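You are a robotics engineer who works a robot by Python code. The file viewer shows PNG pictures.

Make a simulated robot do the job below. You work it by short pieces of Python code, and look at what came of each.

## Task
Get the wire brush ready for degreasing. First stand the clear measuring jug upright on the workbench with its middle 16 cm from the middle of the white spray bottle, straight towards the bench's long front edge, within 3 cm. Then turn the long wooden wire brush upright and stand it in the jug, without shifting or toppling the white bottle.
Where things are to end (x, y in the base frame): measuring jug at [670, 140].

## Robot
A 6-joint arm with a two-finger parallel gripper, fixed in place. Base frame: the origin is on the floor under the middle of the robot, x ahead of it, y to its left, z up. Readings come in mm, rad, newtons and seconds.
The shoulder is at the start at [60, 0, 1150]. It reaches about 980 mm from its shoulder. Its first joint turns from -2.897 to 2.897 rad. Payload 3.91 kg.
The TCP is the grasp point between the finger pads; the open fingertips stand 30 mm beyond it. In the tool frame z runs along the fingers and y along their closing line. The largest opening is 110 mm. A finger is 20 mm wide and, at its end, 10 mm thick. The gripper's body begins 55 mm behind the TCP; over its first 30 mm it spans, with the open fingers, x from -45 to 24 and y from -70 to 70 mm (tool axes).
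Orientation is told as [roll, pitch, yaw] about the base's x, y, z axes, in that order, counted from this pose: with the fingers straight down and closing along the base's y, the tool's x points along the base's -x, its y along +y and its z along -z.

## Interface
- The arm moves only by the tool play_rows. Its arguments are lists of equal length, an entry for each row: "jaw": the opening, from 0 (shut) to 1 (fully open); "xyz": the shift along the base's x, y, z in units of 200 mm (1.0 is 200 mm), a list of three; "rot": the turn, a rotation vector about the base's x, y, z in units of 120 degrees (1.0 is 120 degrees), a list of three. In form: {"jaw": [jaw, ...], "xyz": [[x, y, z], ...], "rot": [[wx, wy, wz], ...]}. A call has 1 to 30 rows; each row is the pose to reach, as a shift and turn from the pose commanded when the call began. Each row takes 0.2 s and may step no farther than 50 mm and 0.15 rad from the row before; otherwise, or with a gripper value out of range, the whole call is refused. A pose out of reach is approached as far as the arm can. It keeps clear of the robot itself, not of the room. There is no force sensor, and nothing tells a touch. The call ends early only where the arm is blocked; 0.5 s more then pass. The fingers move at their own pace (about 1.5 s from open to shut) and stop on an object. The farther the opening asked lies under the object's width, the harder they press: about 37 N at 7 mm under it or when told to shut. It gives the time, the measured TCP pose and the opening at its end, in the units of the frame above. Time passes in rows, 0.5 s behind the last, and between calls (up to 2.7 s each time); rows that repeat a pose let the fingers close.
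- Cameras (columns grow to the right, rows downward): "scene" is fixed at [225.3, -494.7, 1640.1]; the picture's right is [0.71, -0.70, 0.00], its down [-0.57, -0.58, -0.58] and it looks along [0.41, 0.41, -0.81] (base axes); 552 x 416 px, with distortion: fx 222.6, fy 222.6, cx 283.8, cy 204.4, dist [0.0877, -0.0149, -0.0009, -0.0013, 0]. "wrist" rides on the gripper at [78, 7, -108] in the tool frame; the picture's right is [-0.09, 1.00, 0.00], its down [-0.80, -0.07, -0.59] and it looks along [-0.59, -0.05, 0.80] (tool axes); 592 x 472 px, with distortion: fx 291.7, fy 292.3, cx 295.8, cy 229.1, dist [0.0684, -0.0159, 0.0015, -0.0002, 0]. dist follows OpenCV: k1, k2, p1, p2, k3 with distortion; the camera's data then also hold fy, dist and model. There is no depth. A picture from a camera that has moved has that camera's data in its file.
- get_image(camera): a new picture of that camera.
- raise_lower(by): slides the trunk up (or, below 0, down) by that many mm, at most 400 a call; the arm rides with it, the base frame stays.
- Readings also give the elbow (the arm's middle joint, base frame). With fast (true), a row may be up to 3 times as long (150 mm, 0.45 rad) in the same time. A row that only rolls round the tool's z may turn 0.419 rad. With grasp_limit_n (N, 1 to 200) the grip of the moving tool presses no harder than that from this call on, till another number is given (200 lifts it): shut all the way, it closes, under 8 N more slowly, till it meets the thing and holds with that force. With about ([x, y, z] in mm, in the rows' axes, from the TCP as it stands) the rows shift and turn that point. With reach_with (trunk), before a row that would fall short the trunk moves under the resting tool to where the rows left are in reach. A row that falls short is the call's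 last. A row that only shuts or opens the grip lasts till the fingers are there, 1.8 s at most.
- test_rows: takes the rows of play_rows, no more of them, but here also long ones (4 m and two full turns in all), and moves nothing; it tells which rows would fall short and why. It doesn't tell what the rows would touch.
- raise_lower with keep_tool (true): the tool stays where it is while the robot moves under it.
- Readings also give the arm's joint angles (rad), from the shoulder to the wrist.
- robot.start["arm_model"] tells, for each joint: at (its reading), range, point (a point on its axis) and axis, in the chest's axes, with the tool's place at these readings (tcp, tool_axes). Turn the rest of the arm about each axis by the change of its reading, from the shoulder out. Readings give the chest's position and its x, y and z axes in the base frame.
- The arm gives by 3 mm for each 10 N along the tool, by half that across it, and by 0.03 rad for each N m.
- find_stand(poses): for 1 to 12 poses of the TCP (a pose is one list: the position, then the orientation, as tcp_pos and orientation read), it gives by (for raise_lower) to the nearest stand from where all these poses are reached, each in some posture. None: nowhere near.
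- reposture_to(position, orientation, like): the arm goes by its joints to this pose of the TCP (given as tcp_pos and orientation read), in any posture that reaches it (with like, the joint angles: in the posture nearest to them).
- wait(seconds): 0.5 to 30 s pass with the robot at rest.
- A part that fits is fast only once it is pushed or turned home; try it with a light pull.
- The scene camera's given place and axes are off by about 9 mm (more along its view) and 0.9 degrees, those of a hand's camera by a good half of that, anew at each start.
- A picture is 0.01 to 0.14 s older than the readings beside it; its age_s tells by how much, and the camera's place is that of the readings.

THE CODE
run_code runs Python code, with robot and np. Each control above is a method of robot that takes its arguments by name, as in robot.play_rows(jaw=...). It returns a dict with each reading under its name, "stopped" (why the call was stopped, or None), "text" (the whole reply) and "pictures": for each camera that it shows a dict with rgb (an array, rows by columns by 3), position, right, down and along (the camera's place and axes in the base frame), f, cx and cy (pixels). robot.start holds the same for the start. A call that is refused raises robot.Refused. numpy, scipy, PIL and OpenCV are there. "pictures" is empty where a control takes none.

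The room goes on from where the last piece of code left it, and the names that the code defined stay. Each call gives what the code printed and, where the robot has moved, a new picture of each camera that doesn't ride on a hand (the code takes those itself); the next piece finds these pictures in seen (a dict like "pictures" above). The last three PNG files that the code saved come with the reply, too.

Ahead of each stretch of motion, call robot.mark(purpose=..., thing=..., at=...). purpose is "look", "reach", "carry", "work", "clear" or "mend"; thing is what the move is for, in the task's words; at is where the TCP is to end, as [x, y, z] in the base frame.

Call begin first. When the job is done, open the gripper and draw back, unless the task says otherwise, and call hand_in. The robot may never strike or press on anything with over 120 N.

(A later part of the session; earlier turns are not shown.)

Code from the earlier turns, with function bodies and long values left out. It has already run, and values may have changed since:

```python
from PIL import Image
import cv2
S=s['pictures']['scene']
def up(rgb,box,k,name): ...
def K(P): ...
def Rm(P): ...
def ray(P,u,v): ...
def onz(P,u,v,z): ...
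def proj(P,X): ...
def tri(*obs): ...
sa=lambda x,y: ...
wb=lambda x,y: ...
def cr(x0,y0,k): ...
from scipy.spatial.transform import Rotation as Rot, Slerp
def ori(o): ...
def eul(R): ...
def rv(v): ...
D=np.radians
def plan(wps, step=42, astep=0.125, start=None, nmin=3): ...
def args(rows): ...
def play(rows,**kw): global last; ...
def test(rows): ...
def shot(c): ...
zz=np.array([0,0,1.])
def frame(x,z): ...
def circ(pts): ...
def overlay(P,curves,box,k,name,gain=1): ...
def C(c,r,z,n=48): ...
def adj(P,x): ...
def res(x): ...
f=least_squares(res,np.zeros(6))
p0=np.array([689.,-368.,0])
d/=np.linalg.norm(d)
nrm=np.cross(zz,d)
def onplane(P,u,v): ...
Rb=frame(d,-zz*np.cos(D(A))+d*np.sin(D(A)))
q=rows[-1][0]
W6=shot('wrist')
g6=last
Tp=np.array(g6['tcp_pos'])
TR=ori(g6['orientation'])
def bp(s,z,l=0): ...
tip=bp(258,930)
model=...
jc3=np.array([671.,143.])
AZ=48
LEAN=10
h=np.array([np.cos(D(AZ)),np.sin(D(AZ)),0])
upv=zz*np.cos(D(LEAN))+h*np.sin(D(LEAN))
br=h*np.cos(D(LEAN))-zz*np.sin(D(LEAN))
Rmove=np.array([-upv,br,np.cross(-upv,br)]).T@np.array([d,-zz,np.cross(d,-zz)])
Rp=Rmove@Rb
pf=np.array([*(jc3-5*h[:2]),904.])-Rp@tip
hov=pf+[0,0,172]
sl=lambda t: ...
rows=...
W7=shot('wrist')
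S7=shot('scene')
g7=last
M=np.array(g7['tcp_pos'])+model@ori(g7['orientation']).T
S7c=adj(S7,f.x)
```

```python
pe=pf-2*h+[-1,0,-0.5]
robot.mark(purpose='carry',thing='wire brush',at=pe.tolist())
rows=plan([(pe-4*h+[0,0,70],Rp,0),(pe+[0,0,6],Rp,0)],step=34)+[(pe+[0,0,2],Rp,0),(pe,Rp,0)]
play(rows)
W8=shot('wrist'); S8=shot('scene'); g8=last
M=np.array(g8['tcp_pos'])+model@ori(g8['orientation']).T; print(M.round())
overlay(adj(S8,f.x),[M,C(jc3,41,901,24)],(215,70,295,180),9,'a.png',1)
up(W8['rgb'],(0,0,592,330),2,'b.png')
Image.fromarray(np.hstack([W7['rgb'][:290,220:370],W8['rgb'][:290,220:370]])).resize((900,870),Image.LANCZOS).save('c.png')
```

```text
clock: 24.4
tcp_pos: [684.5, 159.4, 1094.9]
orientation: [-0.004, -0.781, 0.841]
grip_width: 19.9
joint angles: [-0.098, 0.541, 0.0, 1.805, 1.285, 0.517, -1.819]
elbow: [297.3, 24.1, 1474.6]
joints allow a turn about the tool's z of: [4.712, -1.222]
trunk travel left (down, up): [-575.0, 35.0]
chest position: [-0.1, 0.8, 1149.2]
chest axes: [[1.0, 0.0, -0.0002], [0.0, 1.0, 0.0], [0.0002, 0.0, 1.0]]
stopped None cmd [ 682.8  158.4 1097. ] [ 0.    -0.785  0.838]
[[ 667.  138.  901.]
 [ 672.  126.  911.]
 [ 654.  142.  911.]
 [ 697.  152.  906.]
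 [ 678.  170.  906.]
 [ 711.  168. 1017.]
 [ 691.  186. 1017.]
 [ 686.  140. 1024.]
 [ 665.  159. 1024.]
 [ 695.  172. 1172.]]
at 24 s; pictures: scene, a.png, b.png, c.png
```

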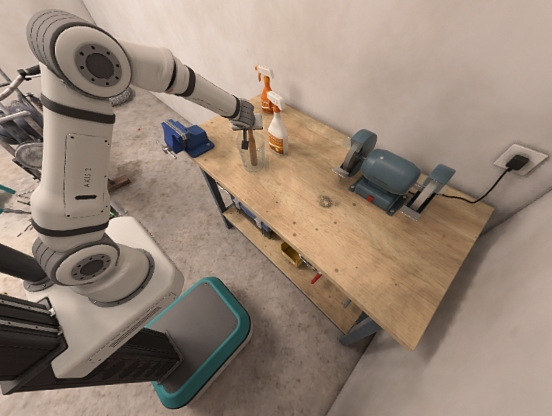

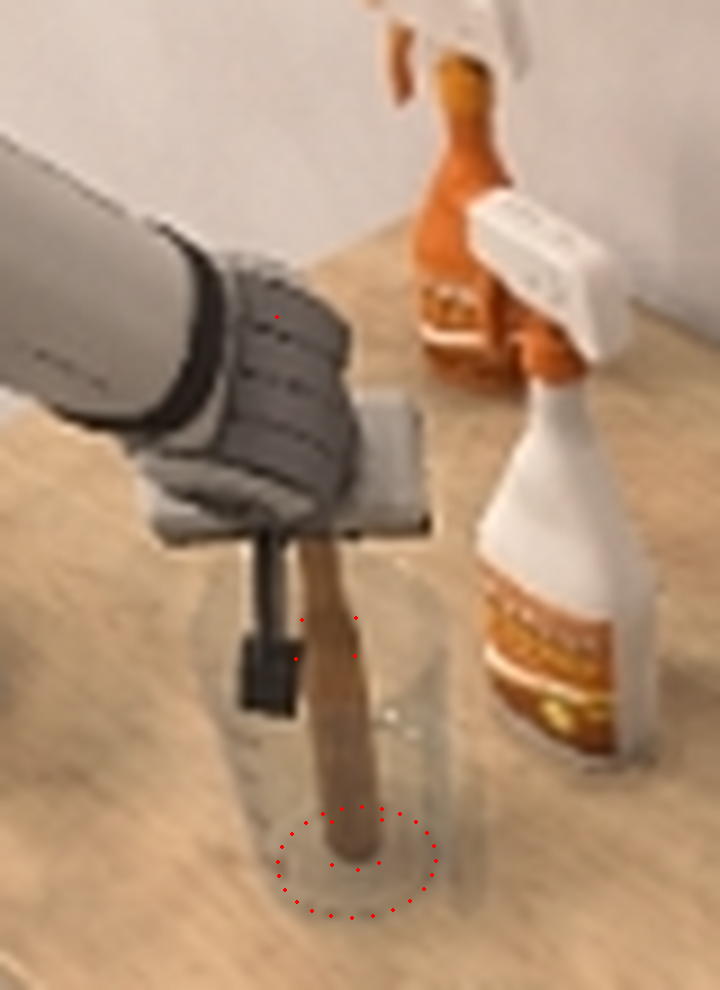

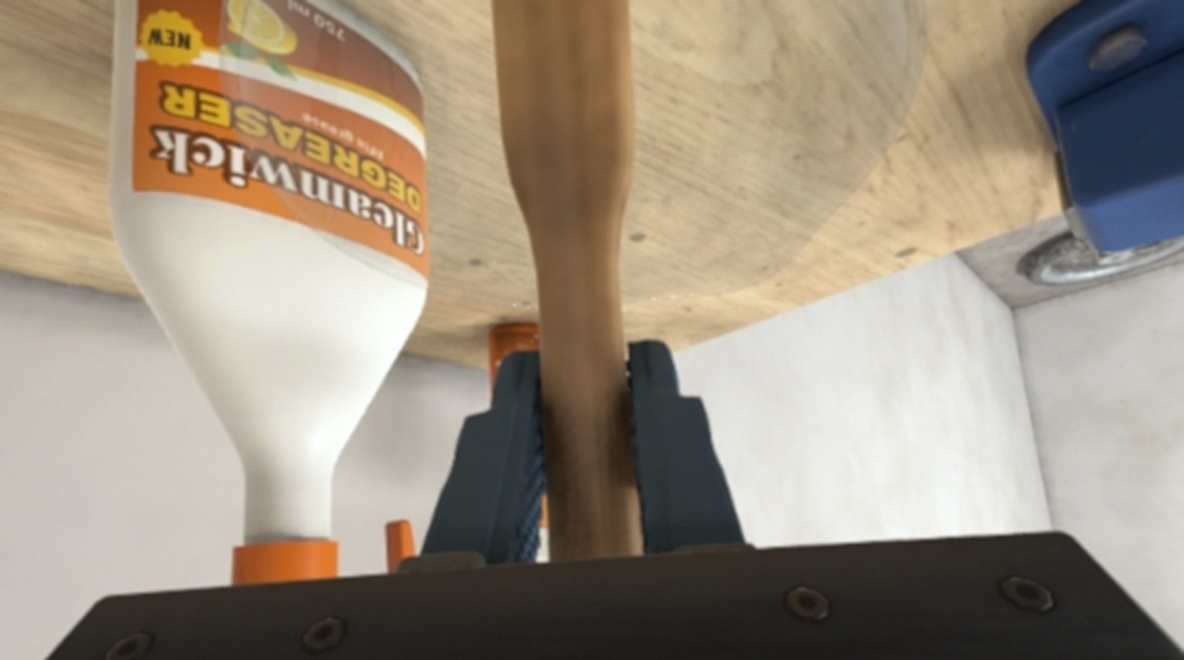

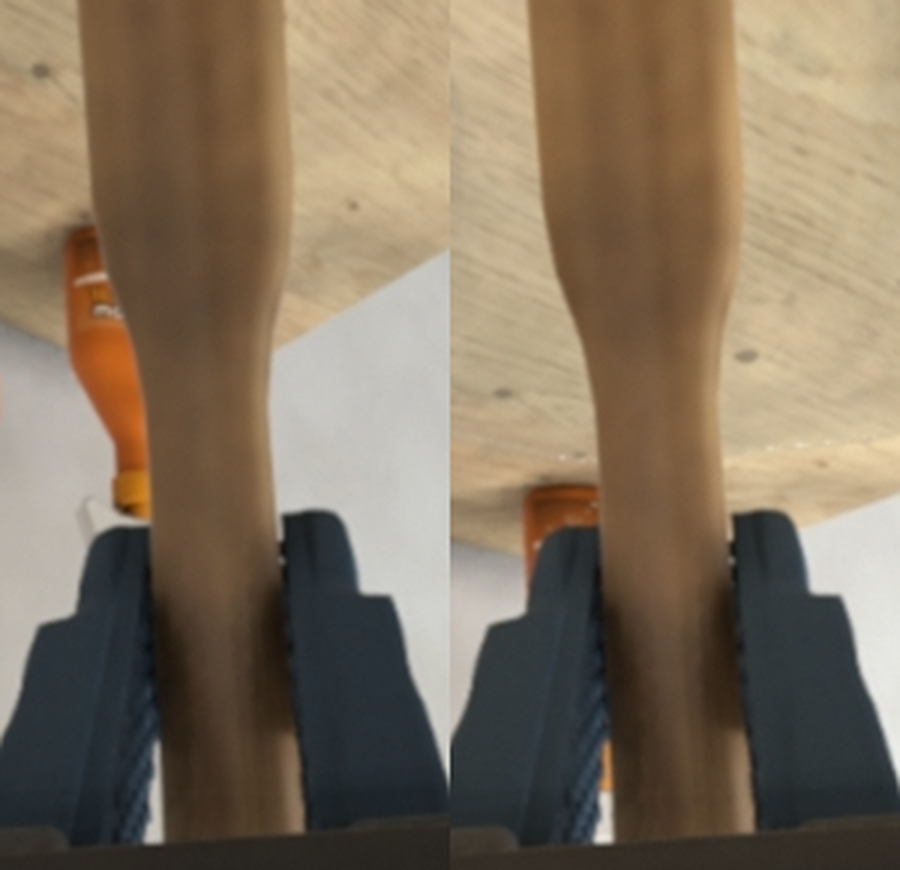

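```python
pb2=pe-Rp[:,2]*170
robot.mark(purpose='clear',thing='wire brush',at=pb2.tolist())
rows=[(pe,Rp,0.5),(pe,Rp,0.5)]+plan([(pb2,Rp,1.0)],start=dict(p=pe,R=Rp,j=.5),step=36)
test(rows)
play(rows)
W9=shot('wrist'); S9=shot('scene')
up(S9['rgb'],(215,70,295,180),9,'a.png'); up(W9['rgb'],(0,0,592,330),2,'b.png')
```

```text
every row is in reach
clock: 27.3
tcp_pos: [602.9, 67.4, 1217.9]
orientation: [0.007, -0.788, 0.828]
grip_width: 109.4
joint angles: [0.089, 0.202, 0.0, 1.953, 1.016, 0.731, -1.625]
elbow: [174.7, -9.5, 1535.1]
joints allow a turn about the tool's z of: [4.538, -1.396]
trunk travel left (down, up): [-575.0, 35.0]
chest position: [-0.1, 0.8, 1149.2]
chest axes: [[1.0, 0.0, -0.0002], [0.0, 1.0, 0.0], [0.0002, 0.0, 1.0]]
stopped None cmd [ 602.4   69.  1217.2] [-0.    -0.785  0.838]
at 27 s; pictures: scene, a.png, b.png
```

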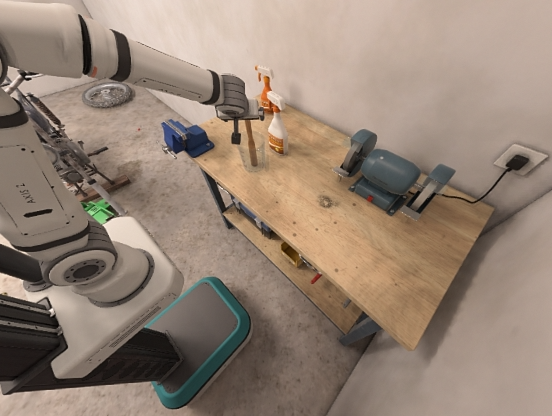

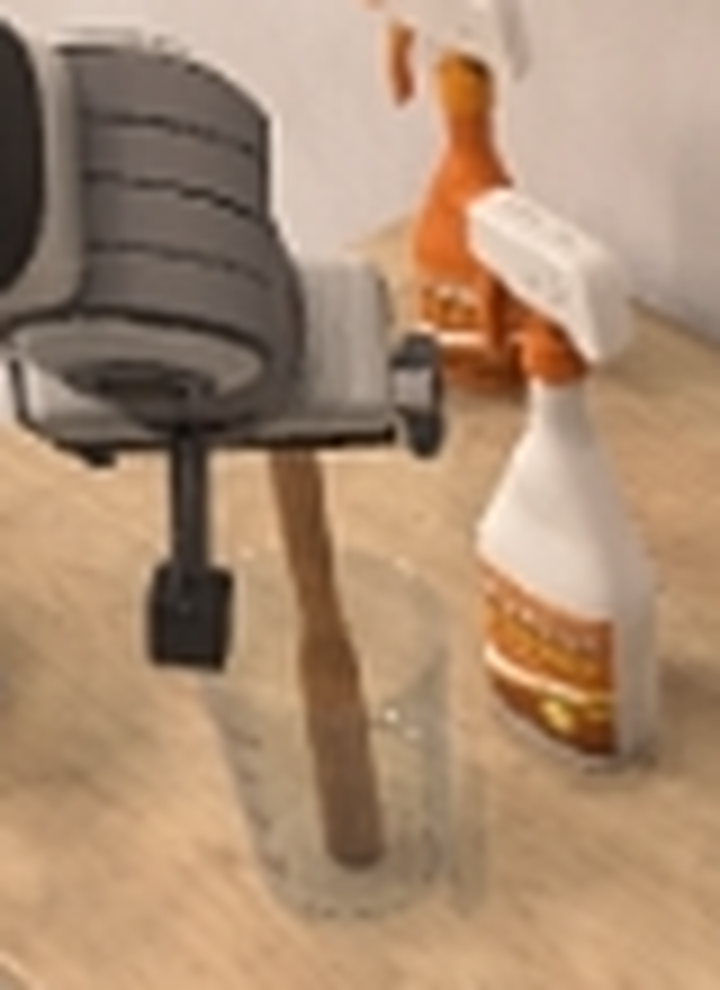

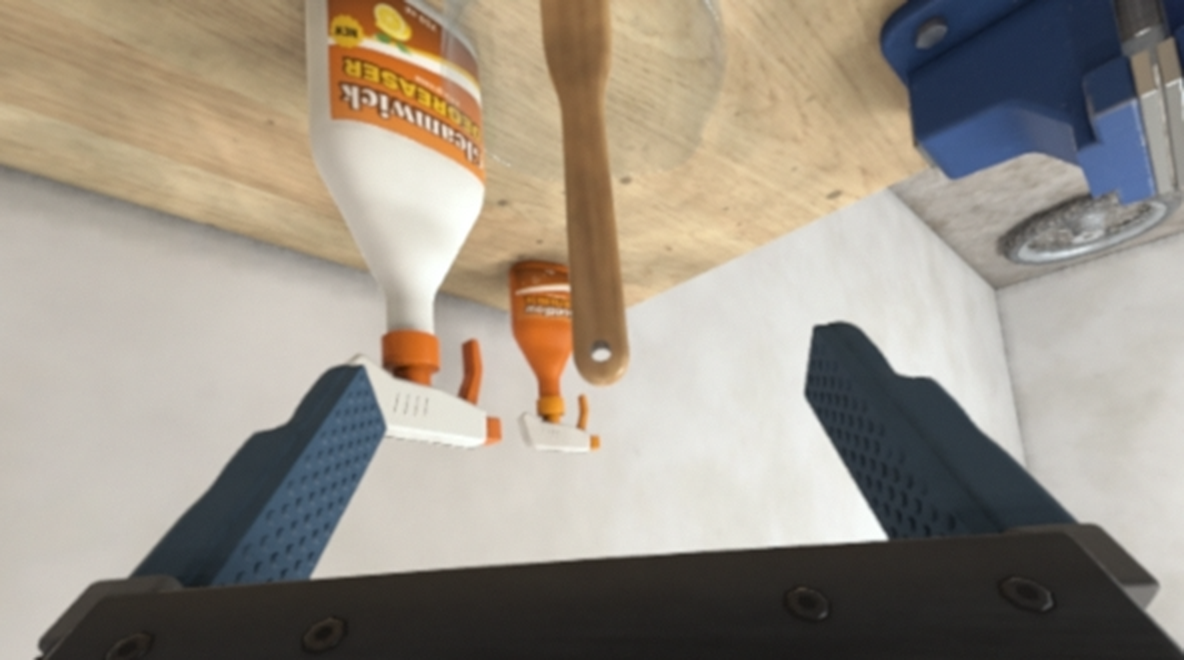

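```python
robot.wait(seconds=2)
Wa=shot('wrist'); Sa=shot('scene')
top=onz(Wa,*wb(603,385),1171); print('handle top',top.round(),'lean deg',np.degrees(np.arctan2(np.linalg.norm(top[:2]-[667,138]),268)).round(1))
g=lambda P,b:cv2.cvtColor(P['rgb'],cv2.COLOR_RGB2GRAY)[b[1]:b[3],b[0]:b[2]].astype(np.float32)
def shift(P,Q,b):
    m=cv2.matchTemplate(g(Q,(b[0]-4,b[1]-4,b[2]+4,b[3]+4)),g(P,b),cv2.TM_CCOEFF_NORMED); return np.array(np.unravel_index(m.argmax(),m.shape))-4,m.max().round(3)
print('bottle',shift(S,Sa,(268,110,290,156)),'brush',shift(W9,Wa,(280,150,320,196)))
overlay(adj(Sa,f.x),[C(jc3,59,1048),C(jc3,49,902,24)],(215,70,295,180),9,'a.png',1)
up(Wa['rgb'],(0,0,592,330),2,'b.png')
```

```text
handle top [ 680.  154. 1171.] lean deg 4.5
bottle (array([0, 0]), np.float32(0.997)) brush (array([0, 0]), np.float32(0.996))
at 29 s; pictures: scene, a.png, b.png
```

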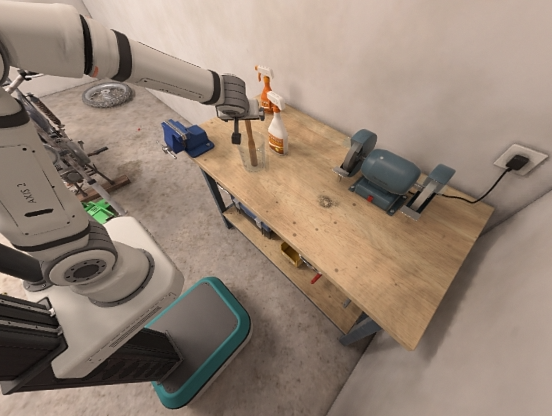

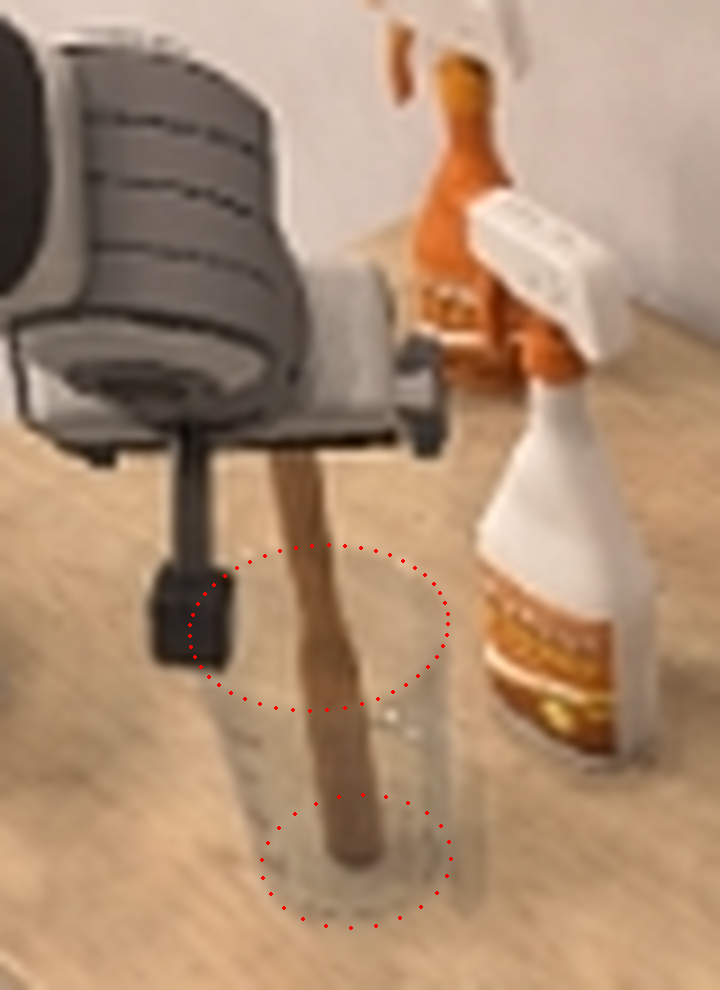

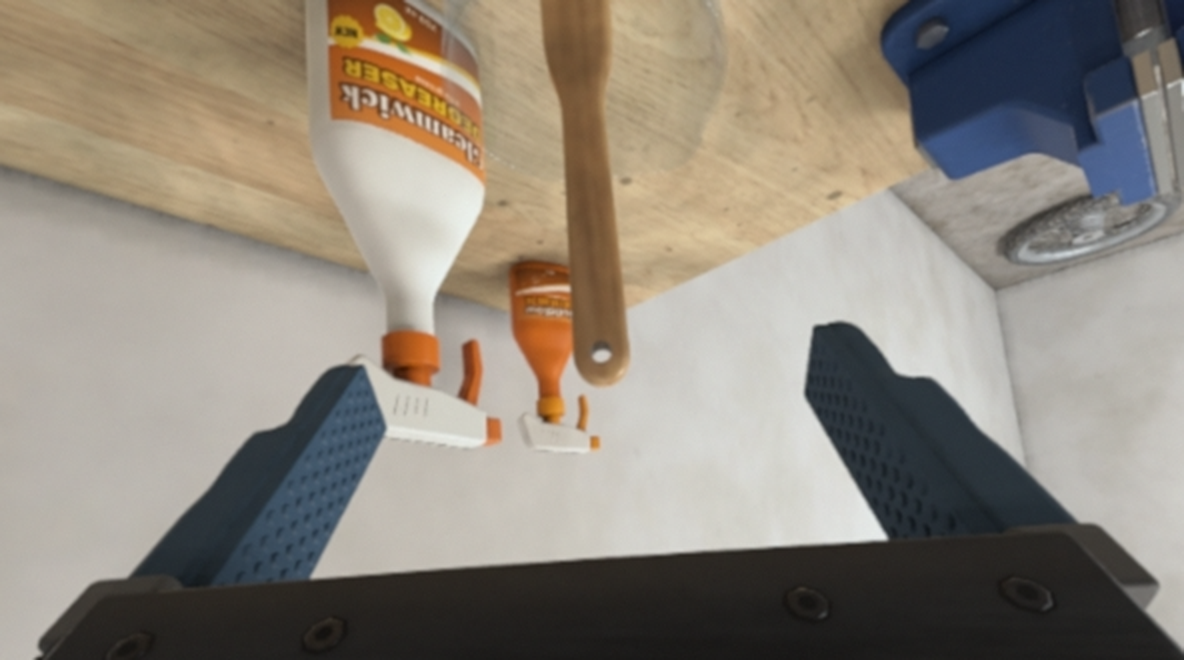

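Request:
hand_in()

```text
Handed in.
```

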